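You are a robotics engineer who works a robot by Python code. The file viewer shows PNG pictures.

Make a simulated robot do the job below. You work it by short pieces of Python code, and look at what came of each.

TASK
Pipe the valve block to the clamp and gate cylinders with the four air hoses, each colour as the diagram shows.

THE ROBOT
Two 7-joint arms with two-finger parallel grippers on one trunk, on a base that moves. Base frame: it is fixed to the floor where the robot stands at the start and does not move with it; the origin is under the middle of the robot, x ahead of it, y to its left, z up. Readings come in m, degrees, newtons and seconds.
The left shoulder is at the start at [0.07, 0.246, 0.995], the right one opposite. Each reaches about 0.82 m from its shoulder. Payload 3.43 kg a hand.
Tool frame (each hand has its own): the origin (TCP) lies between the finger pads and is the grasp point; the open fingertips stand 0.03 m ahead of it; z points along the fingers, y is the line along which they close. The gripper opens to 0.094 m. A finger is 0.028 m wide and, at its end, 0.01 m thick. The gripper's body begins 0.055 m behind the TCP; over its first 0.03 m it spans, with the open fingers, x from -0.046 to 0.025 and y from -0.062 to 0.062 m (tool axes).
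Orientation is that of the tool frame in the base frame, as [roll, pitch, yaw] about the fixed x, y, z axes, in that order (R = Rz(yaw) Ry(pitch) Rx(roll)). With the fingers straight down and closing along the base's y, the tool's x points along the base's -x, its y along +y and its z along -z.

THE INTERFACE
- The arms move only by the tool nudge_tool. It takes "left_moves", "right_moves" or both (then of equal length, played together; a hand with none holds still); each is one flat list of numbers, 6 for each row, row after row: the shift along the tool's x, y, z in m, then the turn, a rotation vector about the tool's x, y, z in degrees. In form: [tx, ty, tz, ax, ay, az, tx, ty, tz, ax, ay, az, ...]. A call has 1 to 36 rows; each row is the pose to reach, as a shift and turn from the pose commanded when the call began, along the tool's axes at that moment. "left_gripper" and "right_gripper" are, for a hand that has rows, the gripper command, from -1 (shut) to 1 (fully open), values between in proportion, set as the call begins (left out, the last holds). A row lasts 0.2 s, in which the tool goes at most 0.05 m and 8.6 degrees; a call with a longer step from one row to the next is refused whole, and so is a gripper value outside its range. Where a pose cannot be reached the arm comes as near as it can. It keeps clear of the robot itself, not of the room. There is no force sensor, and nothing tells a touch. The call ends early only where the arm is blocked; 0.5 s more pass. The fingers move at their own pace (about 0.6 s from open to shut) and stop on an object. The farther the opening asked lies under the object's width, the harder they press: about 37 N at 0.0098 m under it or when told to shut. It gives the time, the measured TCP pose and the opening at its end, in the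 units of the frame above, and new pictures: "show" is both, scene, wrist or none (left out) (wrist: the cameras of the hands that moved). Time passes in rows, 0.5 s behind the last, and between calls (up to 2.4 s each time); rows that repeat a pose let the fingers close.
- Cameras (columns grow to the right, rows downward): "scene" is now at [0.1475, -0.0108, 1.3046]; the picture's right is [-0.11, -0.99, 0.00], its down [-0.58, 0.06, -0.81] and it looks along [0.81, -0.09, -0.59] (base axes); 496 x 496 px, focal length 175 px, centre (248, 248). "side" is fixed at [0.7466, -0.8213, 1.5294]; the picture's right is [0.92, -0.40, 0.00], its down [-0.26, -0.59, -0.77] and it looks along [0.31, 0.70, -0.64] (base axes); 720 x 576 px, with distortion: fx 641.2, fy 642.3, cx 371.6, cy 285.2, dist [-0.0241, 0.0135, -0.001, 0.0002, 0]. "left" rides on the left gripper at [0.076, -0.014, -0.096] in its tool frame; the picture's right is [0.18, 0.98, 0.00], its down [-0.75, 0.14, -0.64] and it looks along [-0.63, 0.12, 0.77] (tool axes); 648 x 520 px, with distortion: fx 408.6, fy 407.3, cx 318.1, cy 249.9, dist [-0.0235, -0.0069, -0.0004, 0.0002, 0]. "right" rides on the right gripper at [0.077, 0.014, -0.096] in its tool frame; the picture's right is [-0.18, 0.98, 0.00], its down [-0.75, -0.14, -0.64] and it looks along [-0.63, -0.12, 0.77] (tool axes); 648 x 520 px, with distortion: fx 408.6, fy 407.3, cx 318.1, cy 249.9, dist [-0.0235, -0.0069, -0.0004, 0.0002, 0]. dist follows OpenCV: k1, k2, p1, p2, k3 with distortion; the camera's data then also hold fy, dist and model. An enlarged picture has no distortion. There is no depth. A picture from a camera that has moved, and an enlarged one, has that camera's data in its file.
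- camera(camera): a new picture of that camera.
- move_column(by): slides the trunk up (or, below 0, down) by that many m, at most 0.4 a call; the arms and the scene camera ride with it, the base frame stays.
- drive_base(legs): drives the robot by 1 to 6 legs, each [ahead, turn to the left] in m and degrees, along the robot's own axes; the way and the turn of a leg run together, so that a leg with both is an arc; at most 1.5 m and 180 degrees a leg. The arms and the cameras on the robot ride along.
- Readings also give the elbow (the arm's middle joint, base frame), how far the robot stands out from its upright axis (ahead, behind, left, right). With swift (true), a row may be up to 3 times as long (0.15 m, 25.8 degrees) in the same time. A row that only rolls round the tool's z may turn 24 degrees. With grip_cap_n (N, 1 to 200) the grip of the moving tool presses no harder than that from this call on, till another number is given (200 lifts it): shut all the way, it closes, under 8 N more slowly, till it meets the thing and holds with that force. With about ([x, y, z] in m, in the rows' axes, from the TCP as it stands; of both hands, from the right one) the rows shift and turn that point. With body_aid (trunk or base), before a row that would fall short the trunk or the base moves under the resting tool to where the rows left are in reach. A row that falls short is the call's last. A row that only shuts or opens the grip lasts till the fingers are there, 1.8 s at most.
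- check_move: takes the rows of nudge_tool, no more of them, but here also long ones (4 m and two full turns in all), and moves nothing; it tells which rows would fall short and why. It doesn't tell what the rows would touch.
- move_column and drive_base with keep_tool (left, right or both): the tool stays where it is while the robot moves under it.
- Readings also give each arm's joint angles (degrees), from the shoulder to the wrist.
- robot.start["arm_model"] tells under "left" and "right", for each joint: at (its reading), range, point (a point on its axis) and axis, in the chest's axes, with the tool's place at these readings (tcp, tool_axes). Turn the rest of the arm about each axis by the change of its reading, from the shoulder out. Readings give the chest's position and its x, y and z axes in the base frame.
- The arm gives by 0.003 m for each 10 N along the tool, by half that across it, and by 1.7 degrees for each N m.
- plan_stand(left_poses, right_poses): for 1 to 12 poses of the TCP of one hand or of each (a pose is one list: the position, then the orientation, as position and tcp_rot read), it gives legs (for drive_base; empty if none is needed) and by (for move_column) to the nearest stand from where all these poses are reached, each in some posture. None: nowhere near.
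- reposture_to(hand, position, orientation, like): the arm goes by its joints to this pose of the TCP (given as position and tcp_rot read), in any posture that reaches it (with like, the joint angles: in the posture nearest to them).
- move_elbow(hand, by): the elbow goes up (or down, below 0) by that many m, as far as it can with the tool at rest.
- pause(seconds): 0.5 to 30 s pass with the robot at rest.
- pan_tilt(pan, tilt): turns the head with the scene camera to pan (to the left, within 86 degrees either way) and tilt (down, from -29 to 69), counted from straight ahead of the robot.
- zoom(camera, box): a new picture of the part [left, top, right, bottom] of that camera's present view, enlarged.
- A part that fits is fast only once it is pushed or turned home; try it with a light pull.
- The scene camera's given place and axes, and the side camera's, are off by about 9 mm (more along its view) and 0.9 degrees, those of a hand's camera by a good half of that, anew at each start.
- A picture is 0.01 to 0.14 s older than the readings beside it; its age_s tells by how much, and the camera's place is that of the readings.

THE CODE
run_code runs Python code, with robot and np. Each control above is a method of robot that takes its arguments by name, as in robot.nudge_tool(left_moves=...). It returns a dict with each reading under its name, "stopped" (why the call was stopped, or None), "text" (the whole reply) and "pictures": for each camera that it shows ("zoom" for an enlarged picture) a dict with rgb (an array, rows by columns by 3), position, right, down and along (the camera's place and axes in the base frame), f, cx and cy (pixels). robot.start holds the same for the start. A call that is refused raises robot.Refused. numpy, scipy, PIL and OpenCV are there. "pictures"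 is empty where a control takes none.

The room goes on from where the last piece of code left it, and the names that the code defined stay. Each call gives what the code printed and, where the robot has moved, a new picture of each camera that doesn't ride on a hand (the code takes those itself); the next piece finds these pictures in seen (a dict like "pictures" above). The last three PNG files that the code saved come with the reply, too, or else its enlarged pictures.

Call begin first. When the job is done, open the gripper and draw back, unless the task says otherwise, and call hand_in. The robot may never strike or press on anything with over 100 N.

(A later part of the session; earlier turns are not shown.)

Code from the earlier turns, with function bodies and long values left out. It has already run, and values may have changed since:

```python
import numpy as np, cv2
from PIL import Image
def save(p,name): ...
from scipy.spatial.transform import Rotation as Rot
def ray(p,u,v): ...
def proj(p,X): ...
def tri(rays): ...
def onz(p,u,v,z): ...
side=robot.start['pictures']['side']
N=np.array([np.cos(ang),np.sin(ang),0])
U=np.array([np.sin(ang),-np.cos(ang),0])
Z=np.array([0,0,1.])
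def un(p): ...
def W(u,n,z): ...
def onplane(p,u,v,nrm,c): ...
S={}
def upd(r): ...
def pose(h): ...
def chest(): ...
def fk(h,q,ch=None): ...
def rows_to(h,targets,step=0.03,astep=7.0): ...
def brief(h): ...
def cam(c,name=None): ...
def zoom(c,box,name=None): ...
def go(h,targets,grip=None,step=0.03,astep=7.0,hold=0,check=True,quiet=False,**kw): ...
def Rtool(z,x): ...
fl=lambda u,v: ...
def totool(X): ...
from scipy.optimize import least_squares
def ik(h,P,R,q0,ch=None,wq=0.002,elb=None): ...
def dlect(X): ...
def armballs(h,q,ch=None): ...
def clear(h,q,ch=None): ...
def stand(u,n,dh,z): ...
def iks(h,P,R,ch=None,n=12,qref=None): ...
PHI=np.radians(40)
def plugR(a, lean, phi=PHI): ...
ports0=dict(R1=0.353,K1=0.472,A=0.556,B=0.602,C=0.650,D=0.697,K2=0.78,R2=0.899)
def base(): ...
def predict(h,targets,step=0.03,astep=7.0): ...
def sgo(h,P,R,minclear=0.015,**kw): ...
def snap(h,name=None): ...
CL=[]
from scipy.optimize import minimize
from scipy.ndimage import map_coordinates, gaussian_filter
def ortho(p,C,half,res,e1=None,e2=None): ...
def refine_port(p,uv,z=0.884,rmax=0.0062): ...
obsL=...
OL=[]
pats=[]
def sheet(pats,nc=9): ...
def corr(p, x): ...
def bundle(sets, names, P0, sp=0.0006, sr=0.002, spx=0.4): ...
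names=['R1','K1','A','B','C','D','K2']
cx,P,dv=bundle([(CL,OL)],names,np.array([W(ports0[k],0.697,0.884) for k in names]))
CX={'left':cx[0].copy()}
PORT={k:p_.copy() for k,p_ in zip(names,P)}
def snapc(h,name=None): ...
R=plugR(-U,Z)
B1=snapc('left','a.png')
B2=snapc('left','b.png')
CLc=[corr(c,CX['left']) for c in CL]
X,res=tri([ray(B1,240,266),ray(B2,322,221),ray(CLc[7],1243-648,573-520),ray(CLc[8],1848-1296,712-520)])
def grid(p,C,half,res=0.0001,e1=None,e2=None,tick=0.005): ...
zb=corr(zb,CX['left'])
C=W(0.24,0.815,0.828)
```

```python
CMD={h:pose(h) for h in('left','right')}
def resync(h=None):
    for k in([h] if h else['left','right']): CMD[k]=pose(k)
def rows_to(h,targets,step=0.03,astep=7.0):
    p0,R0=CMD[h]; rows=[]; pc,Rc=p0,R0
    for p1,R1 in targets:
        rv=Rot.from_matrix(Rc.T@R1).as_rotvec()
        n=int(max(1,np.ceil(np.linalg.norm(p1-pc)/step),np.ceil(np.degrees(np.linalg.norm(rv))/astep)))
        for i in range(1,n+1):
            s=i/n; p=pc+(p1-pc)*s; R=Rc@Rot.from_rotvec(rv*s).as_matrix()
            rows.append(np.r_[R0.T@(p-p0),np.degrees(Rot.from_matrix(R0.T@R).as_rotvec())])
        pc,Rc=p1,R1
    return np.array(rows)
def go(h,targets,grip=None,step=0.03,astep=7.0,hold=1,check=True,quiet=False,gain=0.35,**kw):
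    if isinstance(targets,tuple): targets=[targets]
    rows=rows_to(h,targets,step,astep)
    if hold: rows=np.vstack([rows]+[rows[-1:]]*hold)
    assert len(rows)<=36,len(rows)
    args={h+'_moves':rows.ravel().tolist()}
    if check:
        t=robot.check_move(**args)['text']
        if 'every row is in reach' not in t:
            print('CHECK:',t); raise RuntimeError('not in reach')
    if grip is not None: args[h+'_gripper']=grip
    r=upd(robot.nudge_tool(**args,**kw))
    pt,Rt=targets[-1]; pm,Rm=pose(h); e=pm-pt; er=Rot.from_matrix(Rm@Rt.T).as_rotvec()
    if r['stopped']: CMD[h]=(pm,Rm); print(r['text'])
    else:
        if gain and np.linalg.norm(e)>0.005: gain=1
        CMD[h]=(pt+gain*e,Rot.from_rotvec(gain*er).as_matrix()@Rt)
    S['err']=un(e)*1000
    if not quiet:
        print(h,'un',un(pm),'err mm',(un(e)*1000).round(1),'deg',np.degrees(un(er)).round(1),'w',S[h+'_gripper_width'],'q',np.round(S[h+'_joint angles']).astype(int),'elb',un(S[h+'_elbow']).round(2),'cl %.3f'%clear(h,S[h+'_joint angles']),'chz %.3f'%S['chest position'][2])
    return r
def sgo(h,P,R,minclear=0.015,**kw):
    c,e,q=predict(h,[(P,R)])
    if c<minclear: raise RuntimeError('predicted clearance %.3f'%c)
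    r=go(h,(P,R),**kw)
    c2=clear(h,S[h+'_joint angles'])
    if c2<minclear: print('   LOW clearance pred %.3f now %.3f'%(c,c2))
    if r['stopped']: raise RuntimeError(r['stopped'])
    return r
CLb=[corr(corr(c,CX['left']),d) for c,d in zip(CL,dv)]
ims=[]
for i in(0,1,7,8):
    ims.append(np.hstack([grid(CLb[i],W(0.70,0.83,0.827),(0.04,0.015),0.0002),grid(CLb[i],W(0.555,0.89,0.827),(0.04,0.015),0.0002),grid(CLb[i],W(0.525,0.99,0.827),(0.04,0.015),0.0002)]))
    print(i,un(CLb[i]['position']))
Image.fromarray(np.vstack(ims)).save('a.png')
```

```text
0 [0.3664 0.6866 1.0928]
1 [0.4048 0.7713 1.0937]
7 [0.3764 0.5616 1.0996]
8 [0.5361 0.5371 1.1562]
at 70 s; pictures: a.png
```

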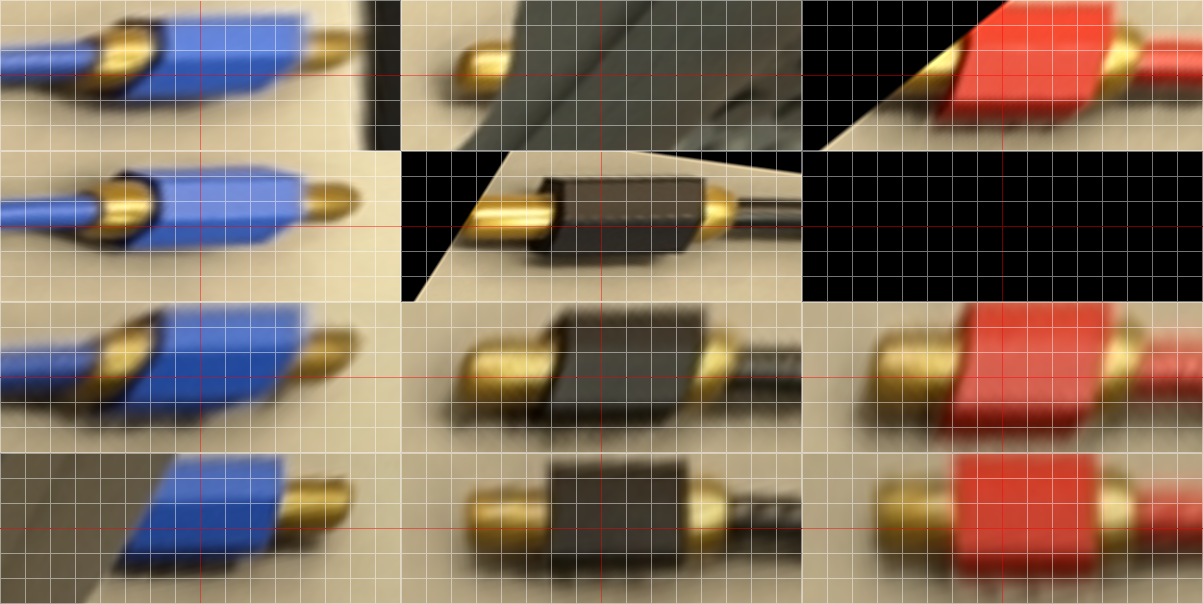

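```python
def plugoff(a_=0.021,b_=-0.024,phi=PHI): return np.array([a_*np.sin(phi)+b_*np.cos(phi),0,a_*np.cos(phi)-b_*np.sin(phi)])
def gcmd(w): return float(np.clip(2*w/0.094-1,-1,1))
def dirun(deg): return U*np.cos(np.radians(deg))+N*np.sin(np.radians(deg))
Cb=W(0.2388,0.8188,0.827); ab=dirun(181.8)
R=plugR(ab,Z); Pg=Cb-R@plugoff()
sgo('left',Pg+0.06*Z,R,grip=gcmd(0.036))
sgo('left',Pg+0.02*Z,R,step=0.02)
B3=snapc('left','b.png')
def plugview(p,C,a,half=(0.045,0.025),res=0.0001):
    # tip to the left
    return grid(p,C,half,res,e1=-a,e2=np.cross(-a,Z))
Image.fromarray(plugview(B3,Cb,ab)).save('a.png')
```

```text
left un [0.2618 0.8187 0.9109] err mm [ 2.  -0.7 -0.1] deg [-0.1  0.1 -0.1] w 0.0356 q [  93   22   44   65  -70 -105   -8] elb [0.28 0.58 1.23] cl 0.041 chz 1.234
left un [0.2595 0.8194 0.8719] err mm [-0.3 -0.   0.9] deg [-0.   0.1 -0.1] w 0.0356 q [  86   20   45   57  -74 -101  -10] elb [0.3  0.58 1.2 ] cl 0.031 chz 1.237
at 72 s; pictures: scene, side, b.png, a.png
```

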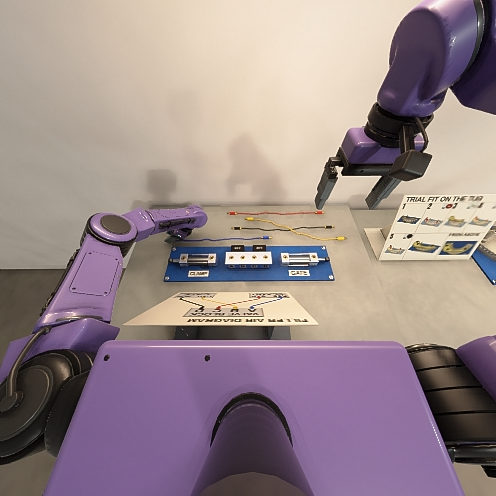

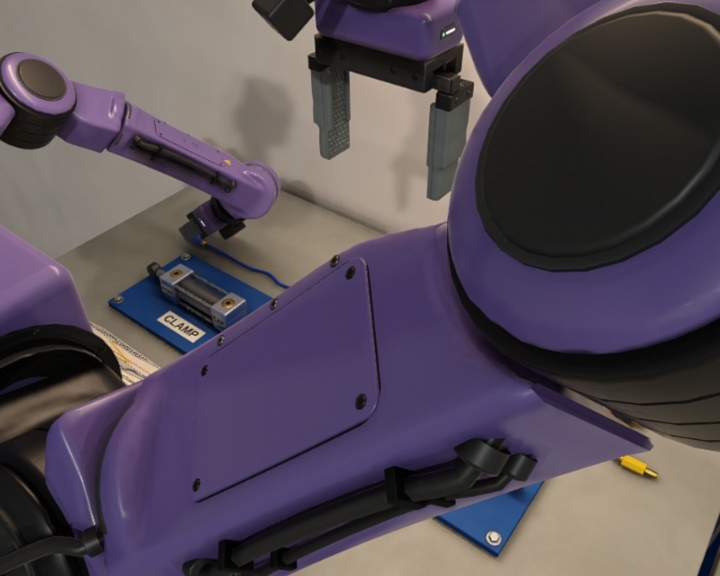

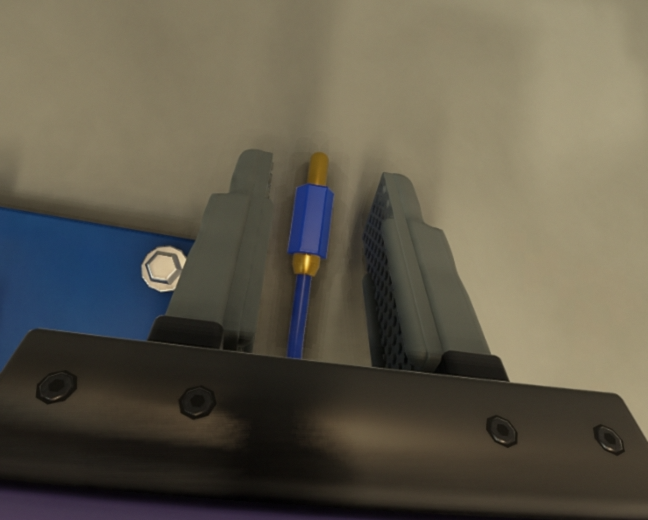

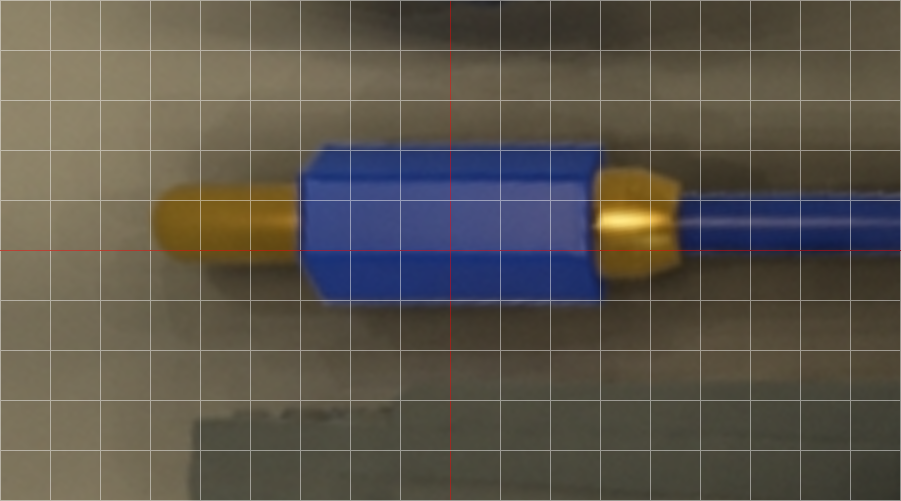

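```python
def zoomc(h,box,name=None):
    p=zoom(h,box,name); p['tcp']=pose(h); p['hand']=h; return corr(p,CX[h])
def drawpts(p,pts,img=None,col=(255,0,0),rad=2):
    img=p['rgb'].copy() if img is None else img
    for q in proj(p,np.array(pts)): cv2.circle(img,(int(round(q[0]*16)),int(round(q[1]*16))),rad*16,col,1,cv2.LINE_AA,4)
    return img
def fingerpts(h):
    p,R=pose(h); w=S[h+'_gripper_width']
    return [p+R@np.array([x,s*(w/2+t),z]) for s in(-1,1) for x,t,z in[(0.014,0,0.03),(0.014,0.01,0.03),(-0.014,0,0.03),(0.014,0,0.015),(0.014,0,0)]]
z1=zoomc('left',[220,120,440,296])
Image.fromarray(drawpts(z1,fingerpts('left'),rad=3)).save('a.png')
B4=snapc('left'); print(B4['position']-B3['position'],B3['age_s'],B4['age_s'])
Image.fromarray(np.vstack([plugview(B4,Cb,ab,(0.045,0.015)),plugview(z1,Cb,ab,(0.045,0.015))])).save('b.png')
```

```text
[0. 0. 0.] 0.05 0.05
at 72 s; pictures: a.png, b.png
```

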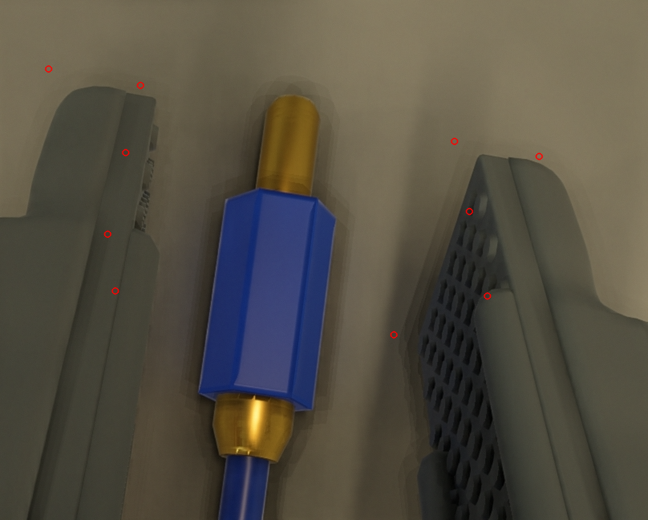

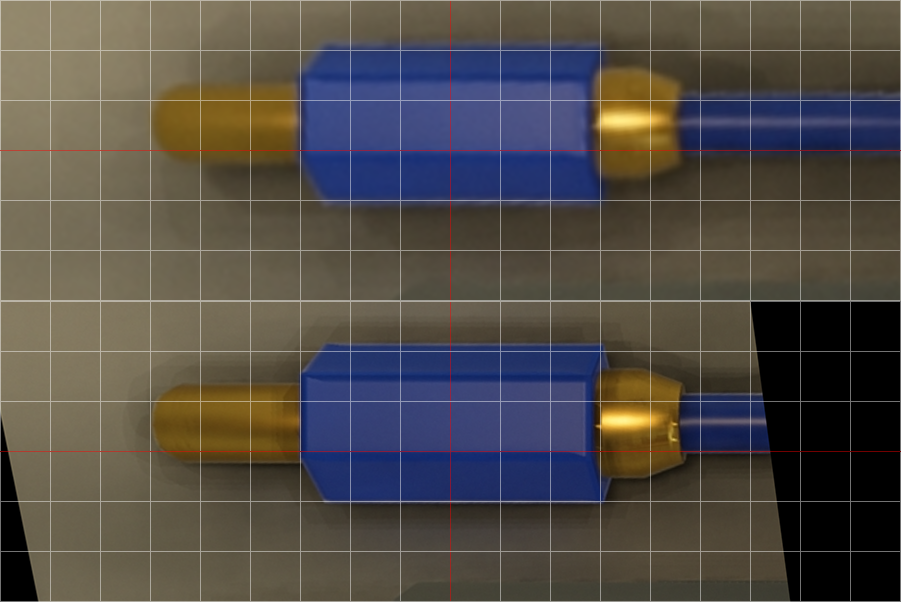

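```python
def raw(p): return corr(p,np.zeros(6))
z1r=zoom('left',[220,120,440,296]); z1r['tcp']=pose('left')
FL=[(z1r,(0.014,-0.0356/2-0.0007,0.03),(155.5,97),2.0),(z1r,(0.014,0.0356/2+0.0007,0.03),(480,155),2.0),(z1r,(-0.014,0.0356/2+0.0007,0.03),(421,345),4.0),
    (CL[0],(0.014,-0.0941/2-0.0007,0.03),(181.5,137.5),1.0),(CL[0],(0.014,0.0941/2+0.0007,0.03),(466.5,187),1.0),(CL[0],(-0.014,0.0941/2+0.0007,0.03),(436,245),1.5)]
def bundle(sets,names,P0,sp=0.0008,sr=0.0015,spx=0.3):
    nc=len(sets); nv=sum(len(s[0]) for s in sets)
    def unpack(x): return x[:6*nc].reshape(nc,6),x[6*nc:6*nc+3*len(names)].reshape(-1,3),x[6*nc+3*len(names):].reshape(-1,6)
    def f(x,show=False):
        cx,P,dv=unpack(x); r=[];o=0;rf=[]
        for c,(pics,obs,fing) in enumerate(sets):
            cams=[corr(corr(p,cx[c]),dv[o+i]) for i,p in enumerate(pics)]; o+=len(pics)
            for i,k,q in obs: r+=list((proj(cams[i],P[names.index(k)])[0]-q)/spx)
            for p,t,q,s in fing:
                e=proj(corr(p,cx[c]),p['tcp'][0]+p['tcp'][1]@np.array(t))[0]-q; rf+=list(e/s)
                if show: print('finger',e)
        r+=rf
        r+=list((dv/np.array([sp]*3+[sr]*3)).ravel()); r+=list((cx/np.array([0.005]*3+[0.01]*3)).ravel())
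        r+=list(((P-P0)/0.03).ravel())
        return np.array(r)
    x0=np.r_[np.zeros(6*nc),np.ravel(P0),np.zeros(6*nv)]
    o=least_squares(f,x0,x_scale=0.001); cx,P,dv=unpack(o.x); f(o.x,True)
    cov=np.linalg.inv(o.jac.T@o.jac); sd=np.sqrt(np.diag(cov))
    no=sum(len(s[1]) for s in sets)
    print('px rms',np.sqrt(np.mean((o.fun[:2*no]*spx)**2)),'dv rms',np.sqrt((dv**2).mean(0))); print('cam',cx,'sd',sd[:6*nc])
    for k,p_ in zip(names,P): print(k,un(p_))
    return cx,P,dv
cx,P,dv=bundle([(CL,OL,FL)],names,np.array([PORT[k] for k in names]))
print(dv)
```

```text
finger [-3.5809 -2.9433]
finger [-0.7327 -1.7603]
finger [-6.6434  0.9366]
finger [0.7393 0.1215]
finger [-0.1731  1.1246]
finger [-0.0201  4.4455]
px rms 0.11248575343401049 dv rms [0.0011 0.0005 0.0006 0.0004 0.0009 0.0008]
cam [[-0.0034 -0.003   0.0044  0.0039  0.0079 -0.0066]] sd [0.0003 0.0003 0.0005 0.0022 0.0023 0.0017]
R1 [0.3403 0.6952 0.8755]
K1 [0.4601 0.6967 0.875 ]
A [0.5429 0.6979 0.875 ]
B [0.5909 0.6984 0.8748]
C [0.6388 0.699  0.8748]
D [0.6868 0.6997 0.8749]
K2 [0.7726 0.6989 0.8728]
[[ 0.0007 -0.0006 -0.0002  0.0004  0.0009 -0.0003]
 [ 0.0011  0.0006  0.0004  0.      0.0013 -0.0008]
 [ 0.0004  0.0005  0.0001 -0.0004 -0.0001 -0.0001]
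 [ 0.001  -0.0005  0.0004  0.0001  0.0005  0.0008]
 [ 0.0002 -0.0003  0.0015 -0.0001 -0.0002 -0.0001]
 [ 0.0013  0.0004 -0.     -0.0001 -0.0008  0.0011]
 [-0.0008  0.0007 -0.0001 -0.0005 -0.0004 -0.0015]
 [ 0.0019  0.0005 -0.0008 -0.0003  0.0018  0.0002]
 [ 0.0014 -0.0004 -0.0004  0.0007  0.0009  0.0002]]
at 72 s; pictures: 107_zoom.png
```

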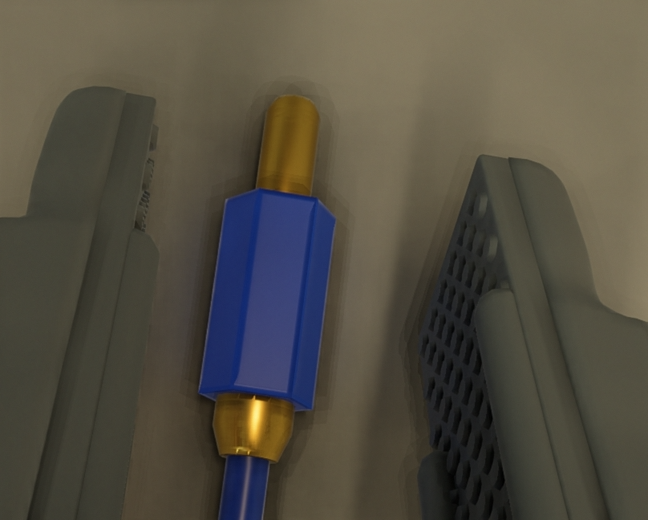

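```python
CX['left']=cx[0].copy(); PORT={k:p_.copy() for k,p_ in zip(names,P)}
zz=corr(z1r,CX['left'])
def plug_on_table(p,tip,fer,z=0.826):
    T=onz(p,*tip,z); F=onz(p,*fer,z); a=T-F; L=np.linalg.norm(a); a/=L
    return (T+F)/2-a*0.004,a,L
Cb,ab,Ltot=plug_on_table(zz,(294,96),(247,460)); print(un(Cb),un(ab),Ltot)
def relgo(h,Ptarget,Rtarget,**kw):
    # target given in the frame of the present reading
    pm,Rm=pose(h); pc,Rc=CMD[h]
    return sgo(h,pc+(Ptarget-pm),Rtarget@Rm.T@Rc,**kw)
R=plugR(ab,Z); Pg=Cb-R@plugoff()
relgo('left',Pg+0.004*Z,R,step=0.01,gain=0)
for i in range(4):
    pc,Rc=CMD['left']; sgo('left',pc-0.0015*Z,Rc,gain=0)
    z2=zoomc('left',[220,100,440,276],'s%d.png'%i)
```

```text
[0.2384 0.8196 0.826 ] [-0.9994 -0.0336  0.    ] 0.053159959006497004
left un [0.2587 0.8204 0.853 ] err mm [-0.9  0.1 -0.4] deg [-0.1  0.1  0.4] w 0.0356 q [ 83  18  45  53 -74 -99 -11] elb [0.3  0.58 1.19] cl 0.025 chz 1.237
left un [0.2597 0.8203 0.8531] err mm [0.1 0.  1.2] deg [-0.1 -0.   0.3] w 0.0356 q [ 83  18  45  53 -74 -99 -11] elb [0.3  0.58 1.18] cl 0.025 chz 1.237
left un [0.26   0.8205 0.8512] err mm [0.4 0.2 0.8] deg [-0.1 -0.   0.3] w 0.0356 q [ 83  18  45  52 -74 -99 -12] elb [0.31 0.58 1.18] cl 0.024 chz 1.237
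left un [0.2594 0.82   0.8498] err mm [-0.2 -0.3  0.9] deg [-0.1 -0.   0.3] w 0.0356 q [ 83  17  45  52 -74 -99 -12] elb [0.31 0.58 1.18] cl 0.024 chz 1.237
left un [0.2595 0.8199 0.8498] err mm [-0.1 -0.3  2.4] deg [-0.   0.1  0.4] w 0.0356 q [ 82  17  45  52 -74 -99 -12] elb [0.31 0.58 1.18] cl 0.024 chz 1.237
at 75 s; pictures: scene, side, s1.png, s2.png, s3.png
```

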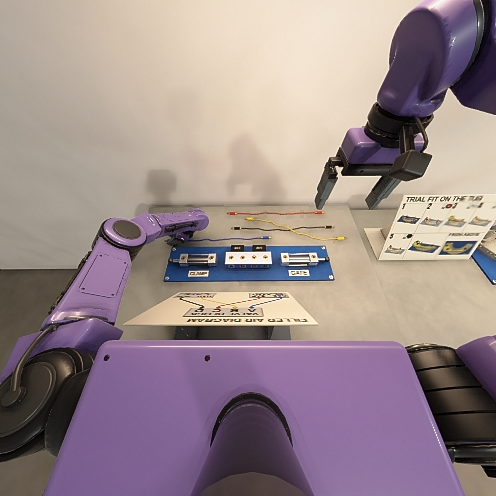

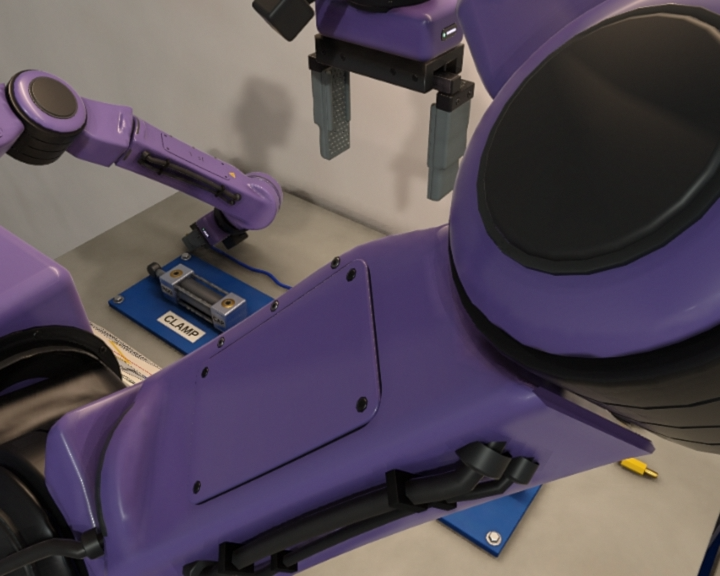

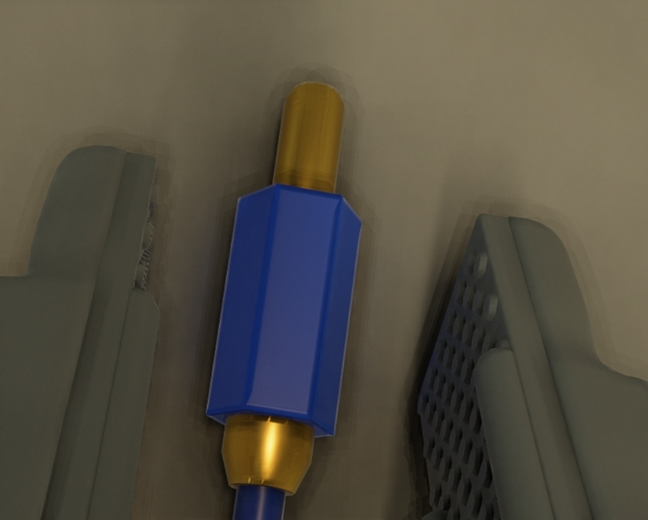

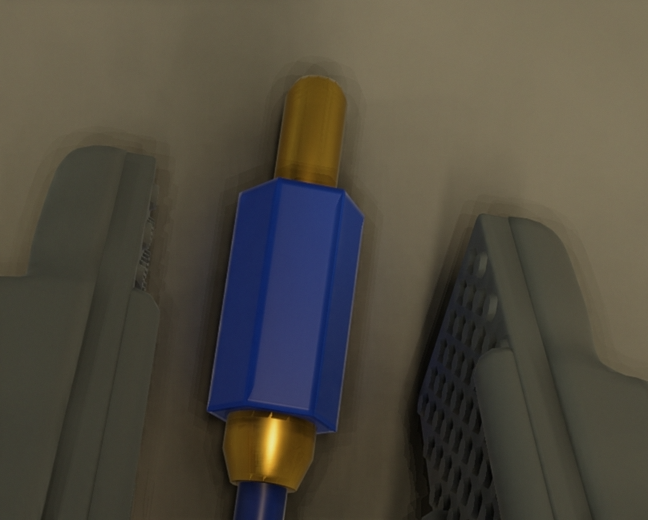

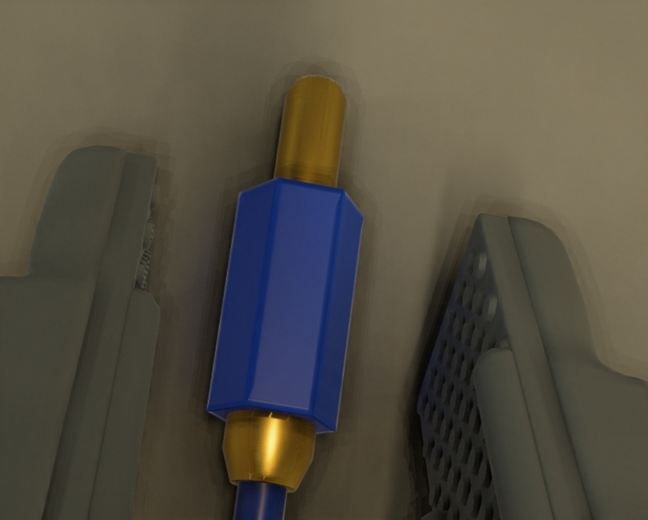

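```python
pc,Rc=CMD['left']; sgo('left',pc+0.003*Z,Rc,gain=0)
pc,Rc=CMD['left']; sgo('left',pc,Rc,gain=0,grip=-1,hold=5)
z2=zoomc('left',[220,100,440,276],'a.png')
sgo('left',pc+0.05*Z,Rc,step=0.015)
z3=zoomc('left',[220,100,440,276],'b.png')
```

```text
left un [0.257  0.8218 0.8501] err mm [-2.6  1.5 -0.3] deg [-0.1 -0.   0.3] w 0.0355 q [ 83  18  44  52 -74 -99 -12] elb [0.31 0.58 1.18] cl 0.024 chz 1.237
left un [0.2596 0.8207 0.8503] err mm [ 0.1  0.4 -0.1] deg [-0.1 -0.   0.3] w 0.0143 q [ 83  17  44  52 -74 -99 -12] elb [0.31 0.58 1.18] cl 0.024 chz 1.237
left un [0.2592 0.821  0.9   ] err mm [-0.4  0.7 -0.4] deg [ 0.1 -0.1  0. ] w 0.0143 q [  92   22   44   64  -70 -104   -8] elb [0.29 0.58 1.22] cl 0.036 chz 1.230
at 79 s; pictures: scene, side, a.png, b.png
```

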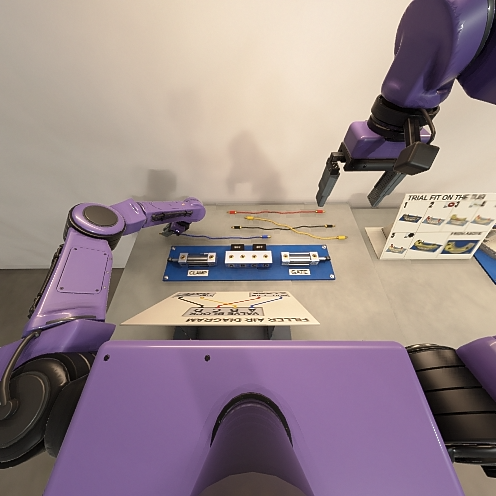

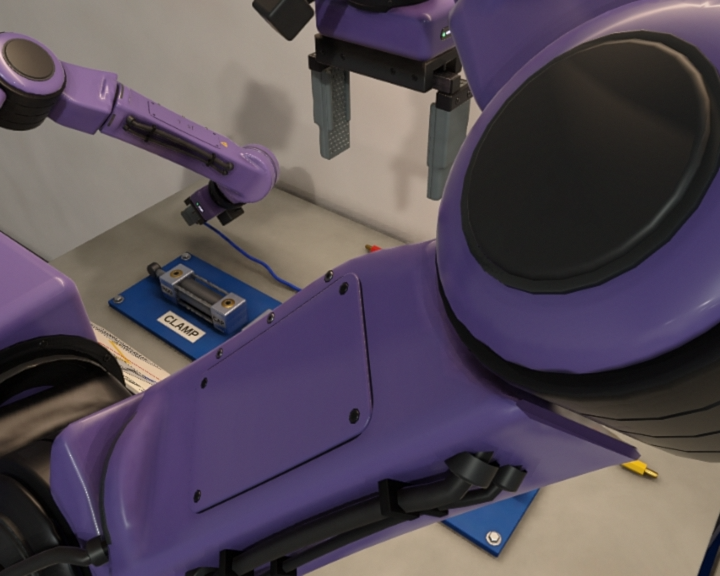

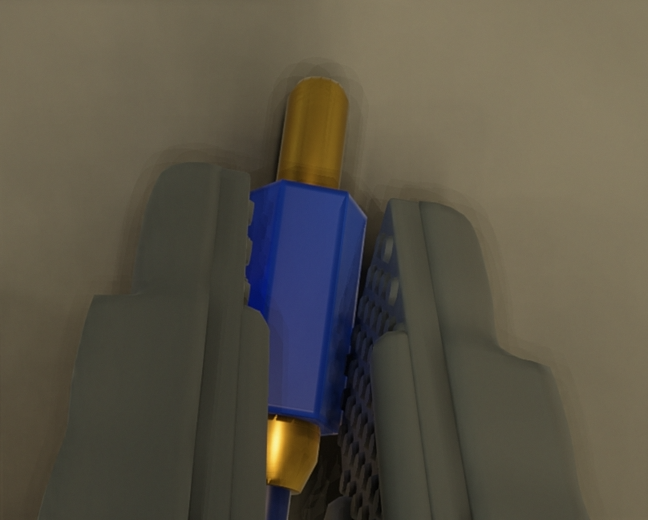

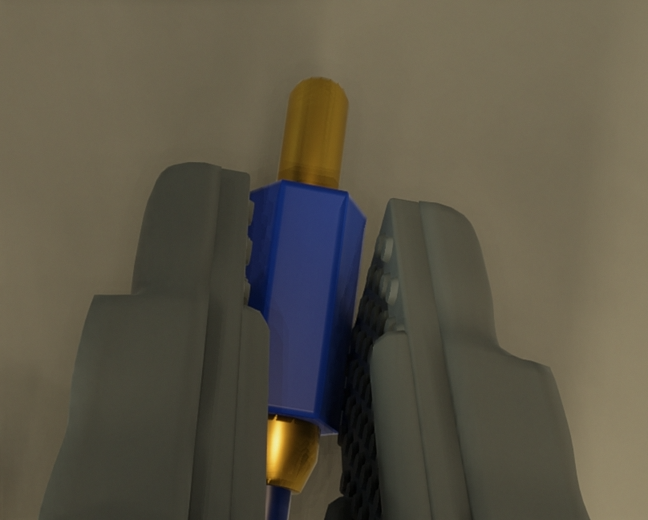

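```python
OFF={'left':plugoff(),'right':plugoff()}
def goplug(h,C,a,lean,**kw):
    R=plugR(a,lean); return sgo(h,C-R@OFF[h],R,**kw)
goplug('left',W(0.30,0.80,0.96),W(-1,0,-0.6),Z,step=0.02,astep=5,gain=0.2)
goplug('left',W(0.34,0.77,0.98),-Z,-U,step=0.02,astep=5,gain=0.2)
def look(C=None,half=60,name='a.png'):
    sc=cam('scene'); c=proj(sc,C if C is not None else W(0.56,0.76,0.9))[0]
    return zoom('scene',[c[0]-half,c[1]-half,c[0]+half,c[1]+half],name)
look(W(0.5,0.78,0.92),70);
zoom('side',[120,100,440,356],'b.png');
```

```text
left un [0.306  0.8011 0.9917] err mm [0.2 1.1 0.3] deg [-0.1 -0.2  0.3] w 0.0143 q [108  41  55  85 -60 -97 -20] elb [0.2  0.53 1.29] cl 0.063 chz 1.231
left un [0.3146 0.7701 1.0016] err mm [-1.4  0.1  0.6] deg [-0.1  0.1 -0.1] w 0.0143 q [ 95  65  71  83 -22 -80 -64] elb [0.13 0.45 1.23] cl 0.060 chz 1.228
at 84 s; pictures: scene, side, a.png, b.png
```

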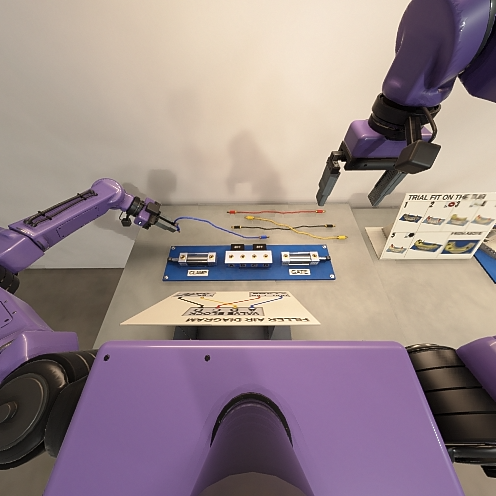

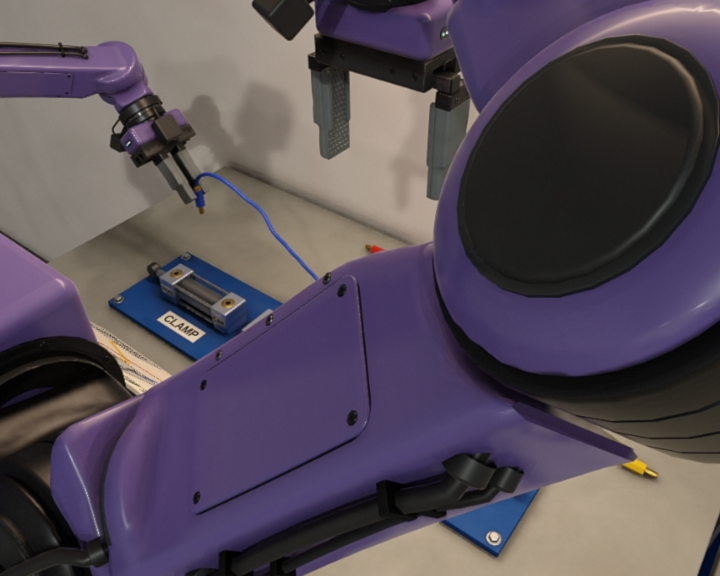

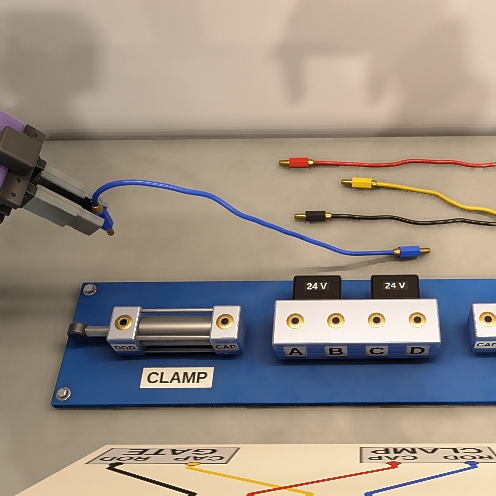

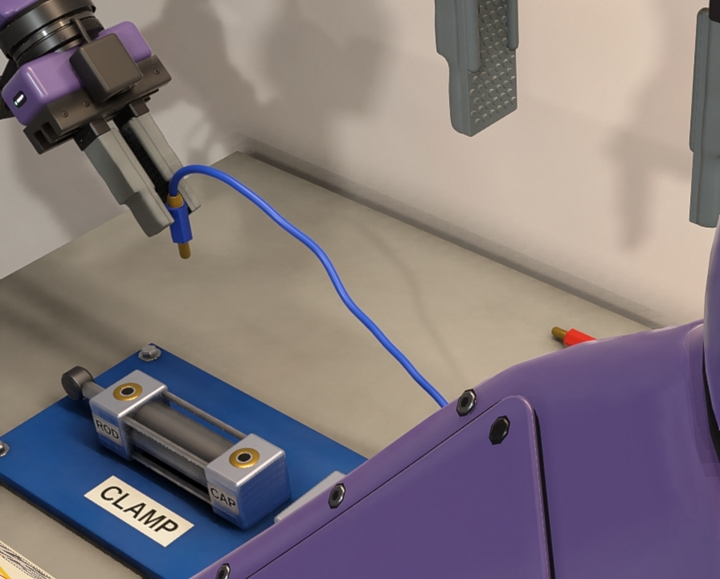

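```python
AT=np.array([np.sin(PHI),0,np.cos(PHI)]); BT=np.array([np.cos(PHI),0,-np.sin(PHI)])
def toolray(p,uv):
    o,d=ray(p,*uv); P,R=p['tcp']; return R.T@(o-P),R.T@d
def inhand(p,uv,b=-0.0233):
    o,d=toolray(p,uv); X=o+d*(b-o@BT)/(d@BT); return X
def ayb(X): return np.array([X@AT,X[1],X@BT])
for uv in[(319,77),(310,186),(261,491)]: print(ayb(inhand(z3,uv)))
print('cam',ayb(toolray(z3,(0,0))[0]))
z4=zoomc('left',[220,100,440,276],'a.png')
goplug('left',PORT['R1']+Z*(0.0305+0.03),-Z,-U,step=0.02,gain=0.2)
I1=snapc('left','b.png')
```

```text
[ 0.0511 -0.0019 -0.0233]
[ 0.0364 -0.0013 -0.0233]
[-0.0026 -0.0023 -0.0233]
cam [-0.023  -0.0178  0.1167]
left un [0.3166 0.696  0.9573] err mm [0.3 0.8 0.3] deg [ 0.  -0.4  0.1] w 0.0143 q [ 93  77  66  99 -30 -70 -67] elb [0.1  0.4  1.22] cl 0.067 chz 1.228
at 85 s; pictures: scene, side, a.png, b.png
```

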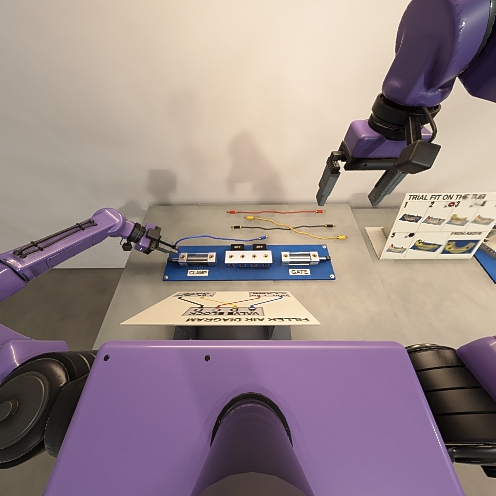

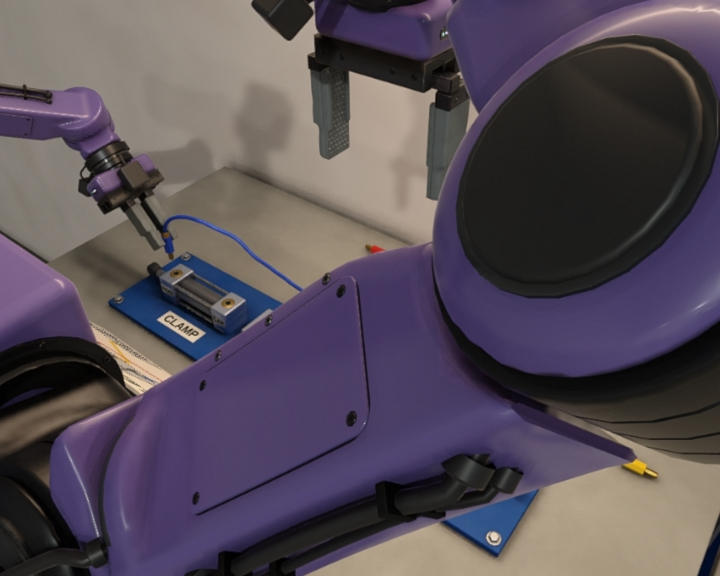

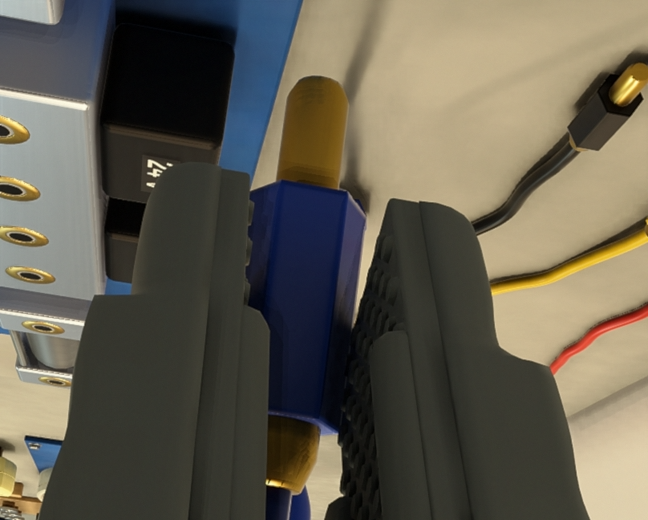

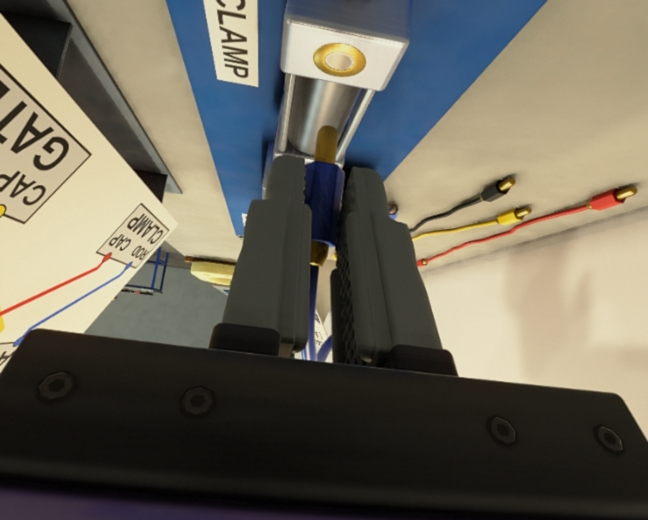

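```python
TIP={'left':inhand(z4,(318,76))}
for uv in[(250,173),(391,199)]: print('finger',ayb(inhand(z4,uv,-0.0085)))
q,pat=refine_port(I1,(340,59.5),z=0.875); X=onz(I1,*q,0.875); print(un(X),un(PORT['R1']))
pm,Rm=pose('left'); tip=pm+Rm@TIP['left']; print('tip',un(tip))
def shift(h,du=0,dn=0,dz=0,gain=0,**kw):
    pc,Rc=CMD[h]; return sgo(h,pc+W(du,dn,dz),Rc,gain=gain,**kw)
d=un(X-tip); shift('left',d[0]*0.5,d[1],d[2]+0.006,step=0.01)
I2=zoomc('left',[250,40,410,168],'a.png')
H2=look(PORT['R1']+0.01*Z,21,'b.png')
c=proj(side,PORT['R1']+0.01*Z)[0]; D2=zoom('side',[c[0]-60,c[1]-48,c[0]+60,c[1]+48],'c.png')
```

```text
finger [ 0.0317 -0.0091 -0.0085]
finger [ 0.0316  0.007  -0.0085]
[0.342  0.6931 0.875 ] [0.3403 0.6952 0.8755]
tip [0.3402 0.6947 0.905 ]
left un [0.318  0.6944 0.9348] err mm [0.8 0.7 1.8] deg [-0.1 -0.3  0. ] w 0.0143 q [ 91  76  65  98 -30 -67 -71] elb [0.1  0.4  1.22] cl 0.065 chz 1.228
at 87 s; pictures: scene, side, a.png, b.png, c.png
```

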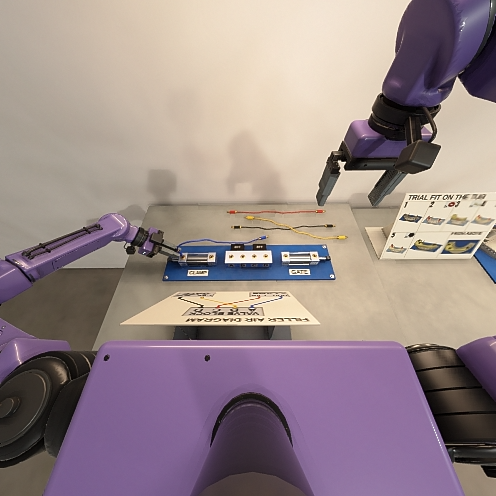

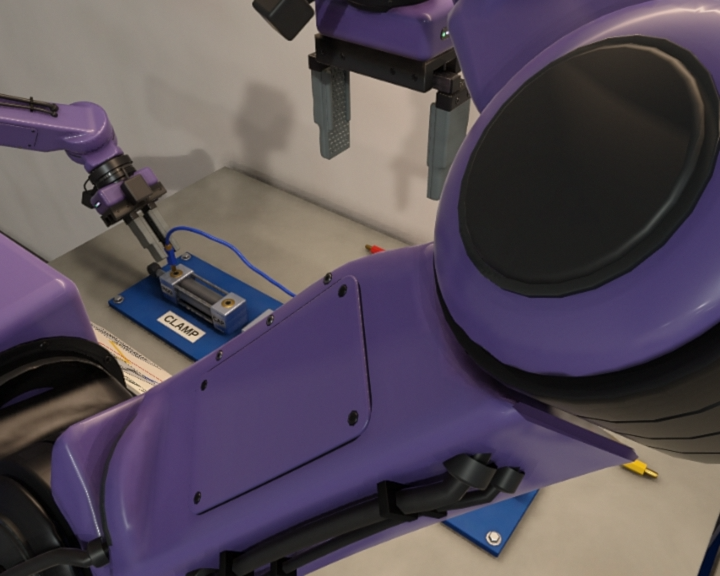

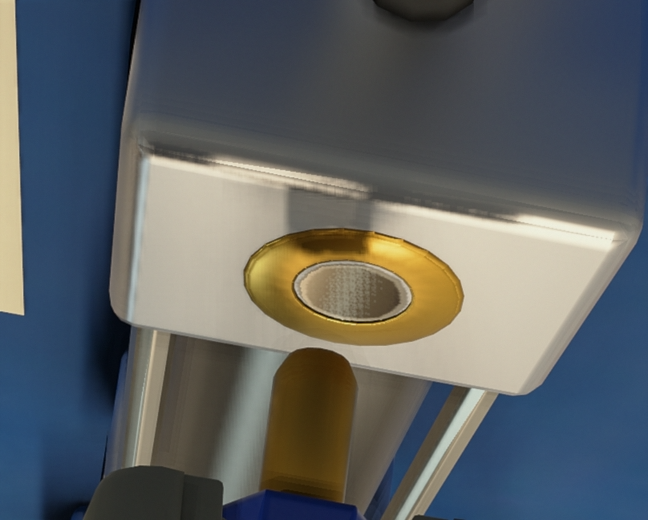

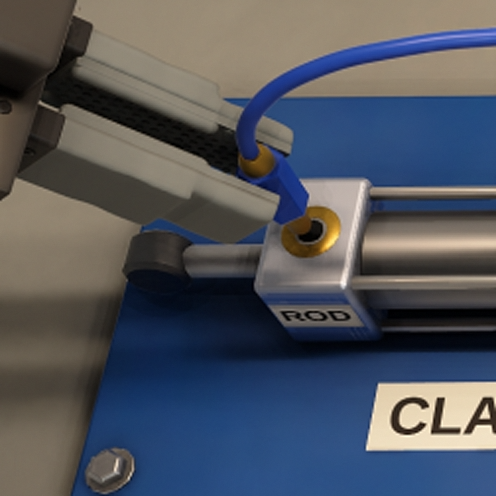

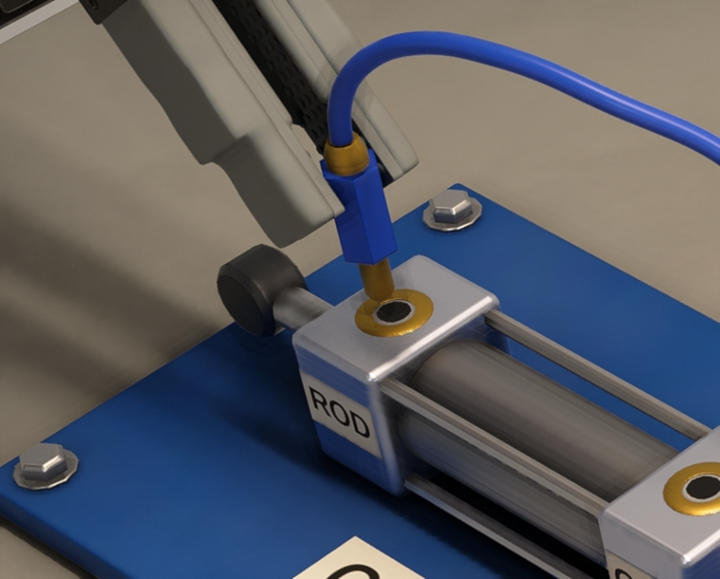

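```python
def offs(views,port):
    A=[];b=[]
    for p,stem,pp,wt in views:
        o,ds=ray(p,*stem); o,dp=ray(p,*pp); X=o+dp*np.linalg.norm(port-o)
        n_=np.cross(ds,Z); n_/=np.linalg.norm(n_); e=n_@(X-o); print(' normal',un(n_)[:2].round(2),'off mm %.2f'%(e*1000))
        A.append(un(n_)[:2]*wt); b.append(e*wt)
    d=np.linalg.lstsq(np.array(A),np.array(b),rcond=None)[0]; print(' du,dn mm',(d*1000).round(2)); return d
d=offs([(I2,(315,385),(352.5,292),3),(D2,(379,283),(393.5,311),1.5),(H2,(300,223),(311,231),0.7)],PORT['R1'])
pm,Rm=pose('left'); print(un(pm+Rm@TIP['left']), un(onz(I2,352.5,292,0.875)), np.linalg.norm(onz(I2,244,278,0.875)-onz(I2,464,297,0.875)))
```

```text
normal [ 0.11 -0.99] off mm -2.35
 normal [0.52 0.85] off mm 1.87
 normal [0.79 0.61] off mm 1.58
 du,dn mm [-0.11  2.35]
[0.3417 0.6931 0.8825] [0.3409 0.6947 0.875 ] 0.020734342956490476
at 87 s; pictures: none, as the robot has not moved
```

```python
shift('left',d[0],d[1],-0.003)
I3=zoomc('left',[250,60,410,188],'a.png')
shift('left',0,0,-0.008,step=0.003)
I4=zoomc('left',[250,60,410,188],'b.png')
D3=zoom('side',[c[0]-60,c[1]-48,c[0]+60,c[1]+48],'c.png')
```

```text
left un [0.3178 0.6964 0.9301] err mm [0.7 0.4 0.1] deg [-0.2 -0.4 -0.1] w 0.0143 q [ 90  75  65  97 -30 -67 -72] elb [0.1  0.41 1.22] cl 0.065 chz 1.228
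left un [0.3172 0.6975 0.9229] err mm [0.1 1.5 0.9] deg [-0.2 -0.4 -0.1] w 0.0143 q [ 88  75  67  96 -30 -67 -72] elb [0.1  0.41 1.21] cl 0.063 chz 1.226
at 88 s; pictures: scene, side, a.png, b.png, c.png
```

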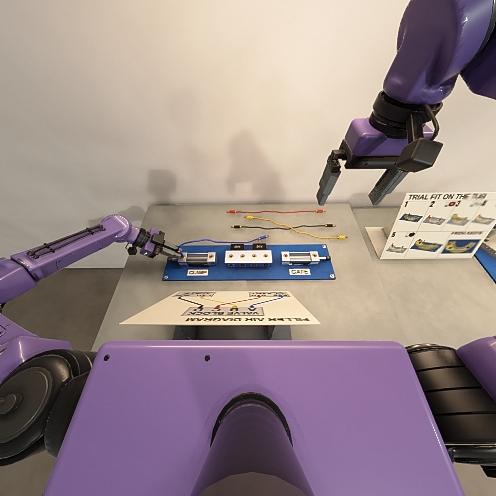

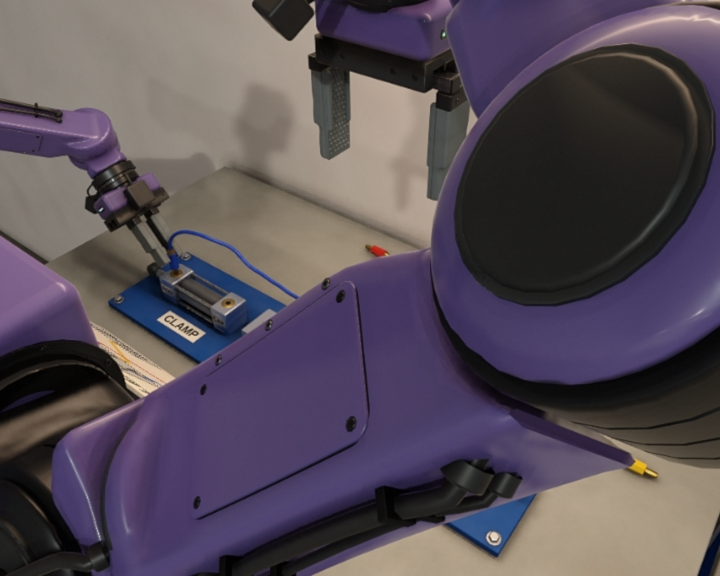

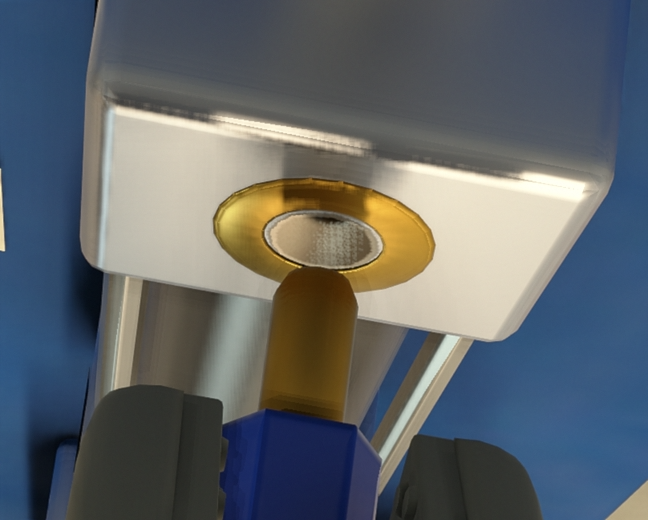

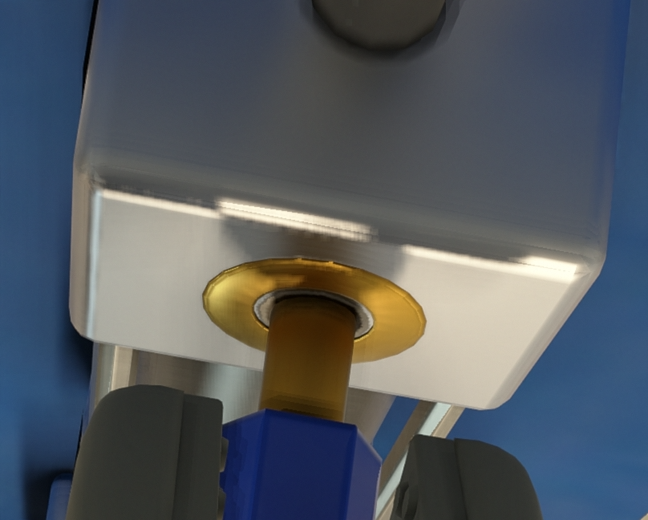

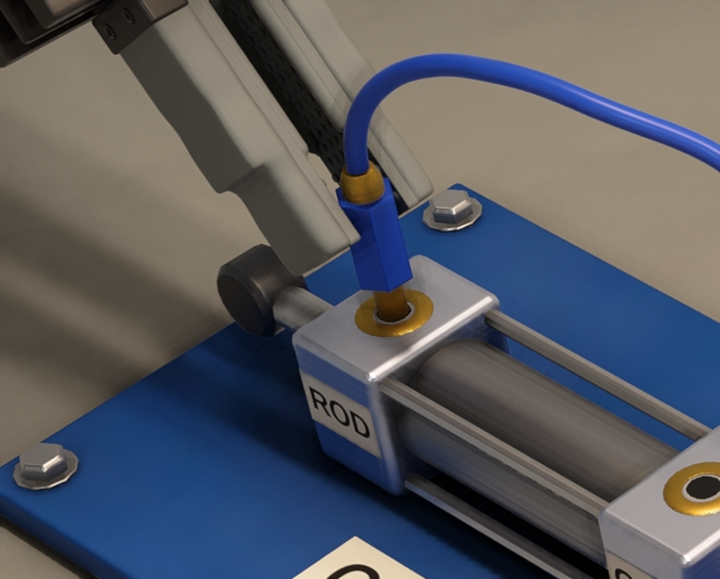

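```python
ims=[]
for dz in(0.004,0.004,0.003,0.003):
    shift('left',0,0,-dz,step=0.003)
    a=zoomc('left',[270,90,390,186]); b=zoom('side',[c[0]-30,c[1]-24,c[0]+30,c[1]+24])
    ims.append(np.vstack([cv2.resize(a['rgb'],(486,390),interpolation=cv2.INTER_AREA),cv2.resize(b['rgb'],(486,390),interpolation=cv2.INTER_AREA)]))
Image.fromarray(np.hstack(ims)).save('a.png')
```

```text
left un [0.3167 0.6972 0.9193] err mm [-0.4  1.1  1.3] deg [-0.2 -0.4 -0.1] w 0.0143 q [ 88  74  67  96 -30 -66 -73] elb [0.1  0.41 1.21] cl 0.063 chz 1.225
left un [0.3174 0.6971 0.9177] err mm [0.2 1.1 3.7] deg [-0.1 -0.4  0. ] w 0.0143 q [ 87  74  67  96 -30 -66 -73] elb [0.1  0.41 1.21] cl 0.062 chz 1.225
left un [0.317  0.6967 0.915 ] err mm [-0.1  0.6  4. ] deg [ 0.  -0.5 -0. ] w 0.0143 q [ 87  74  66  95 -29 -66 -74] elb [0.1  0.41 1.21] cl 0.062 chz 1.225
left un [0.316  0.6959 0.9148] err mm [-1.1 -0.1  6.8] deg [ 0.1 -0.6 -0.1] w 0.0143 q [ 87  74  66  95 -29 -66 -74] elb [0.11 0.41 1.21] cl 0.062 chz 1.226
at 91 s; pictures: scene, side, a.png
```

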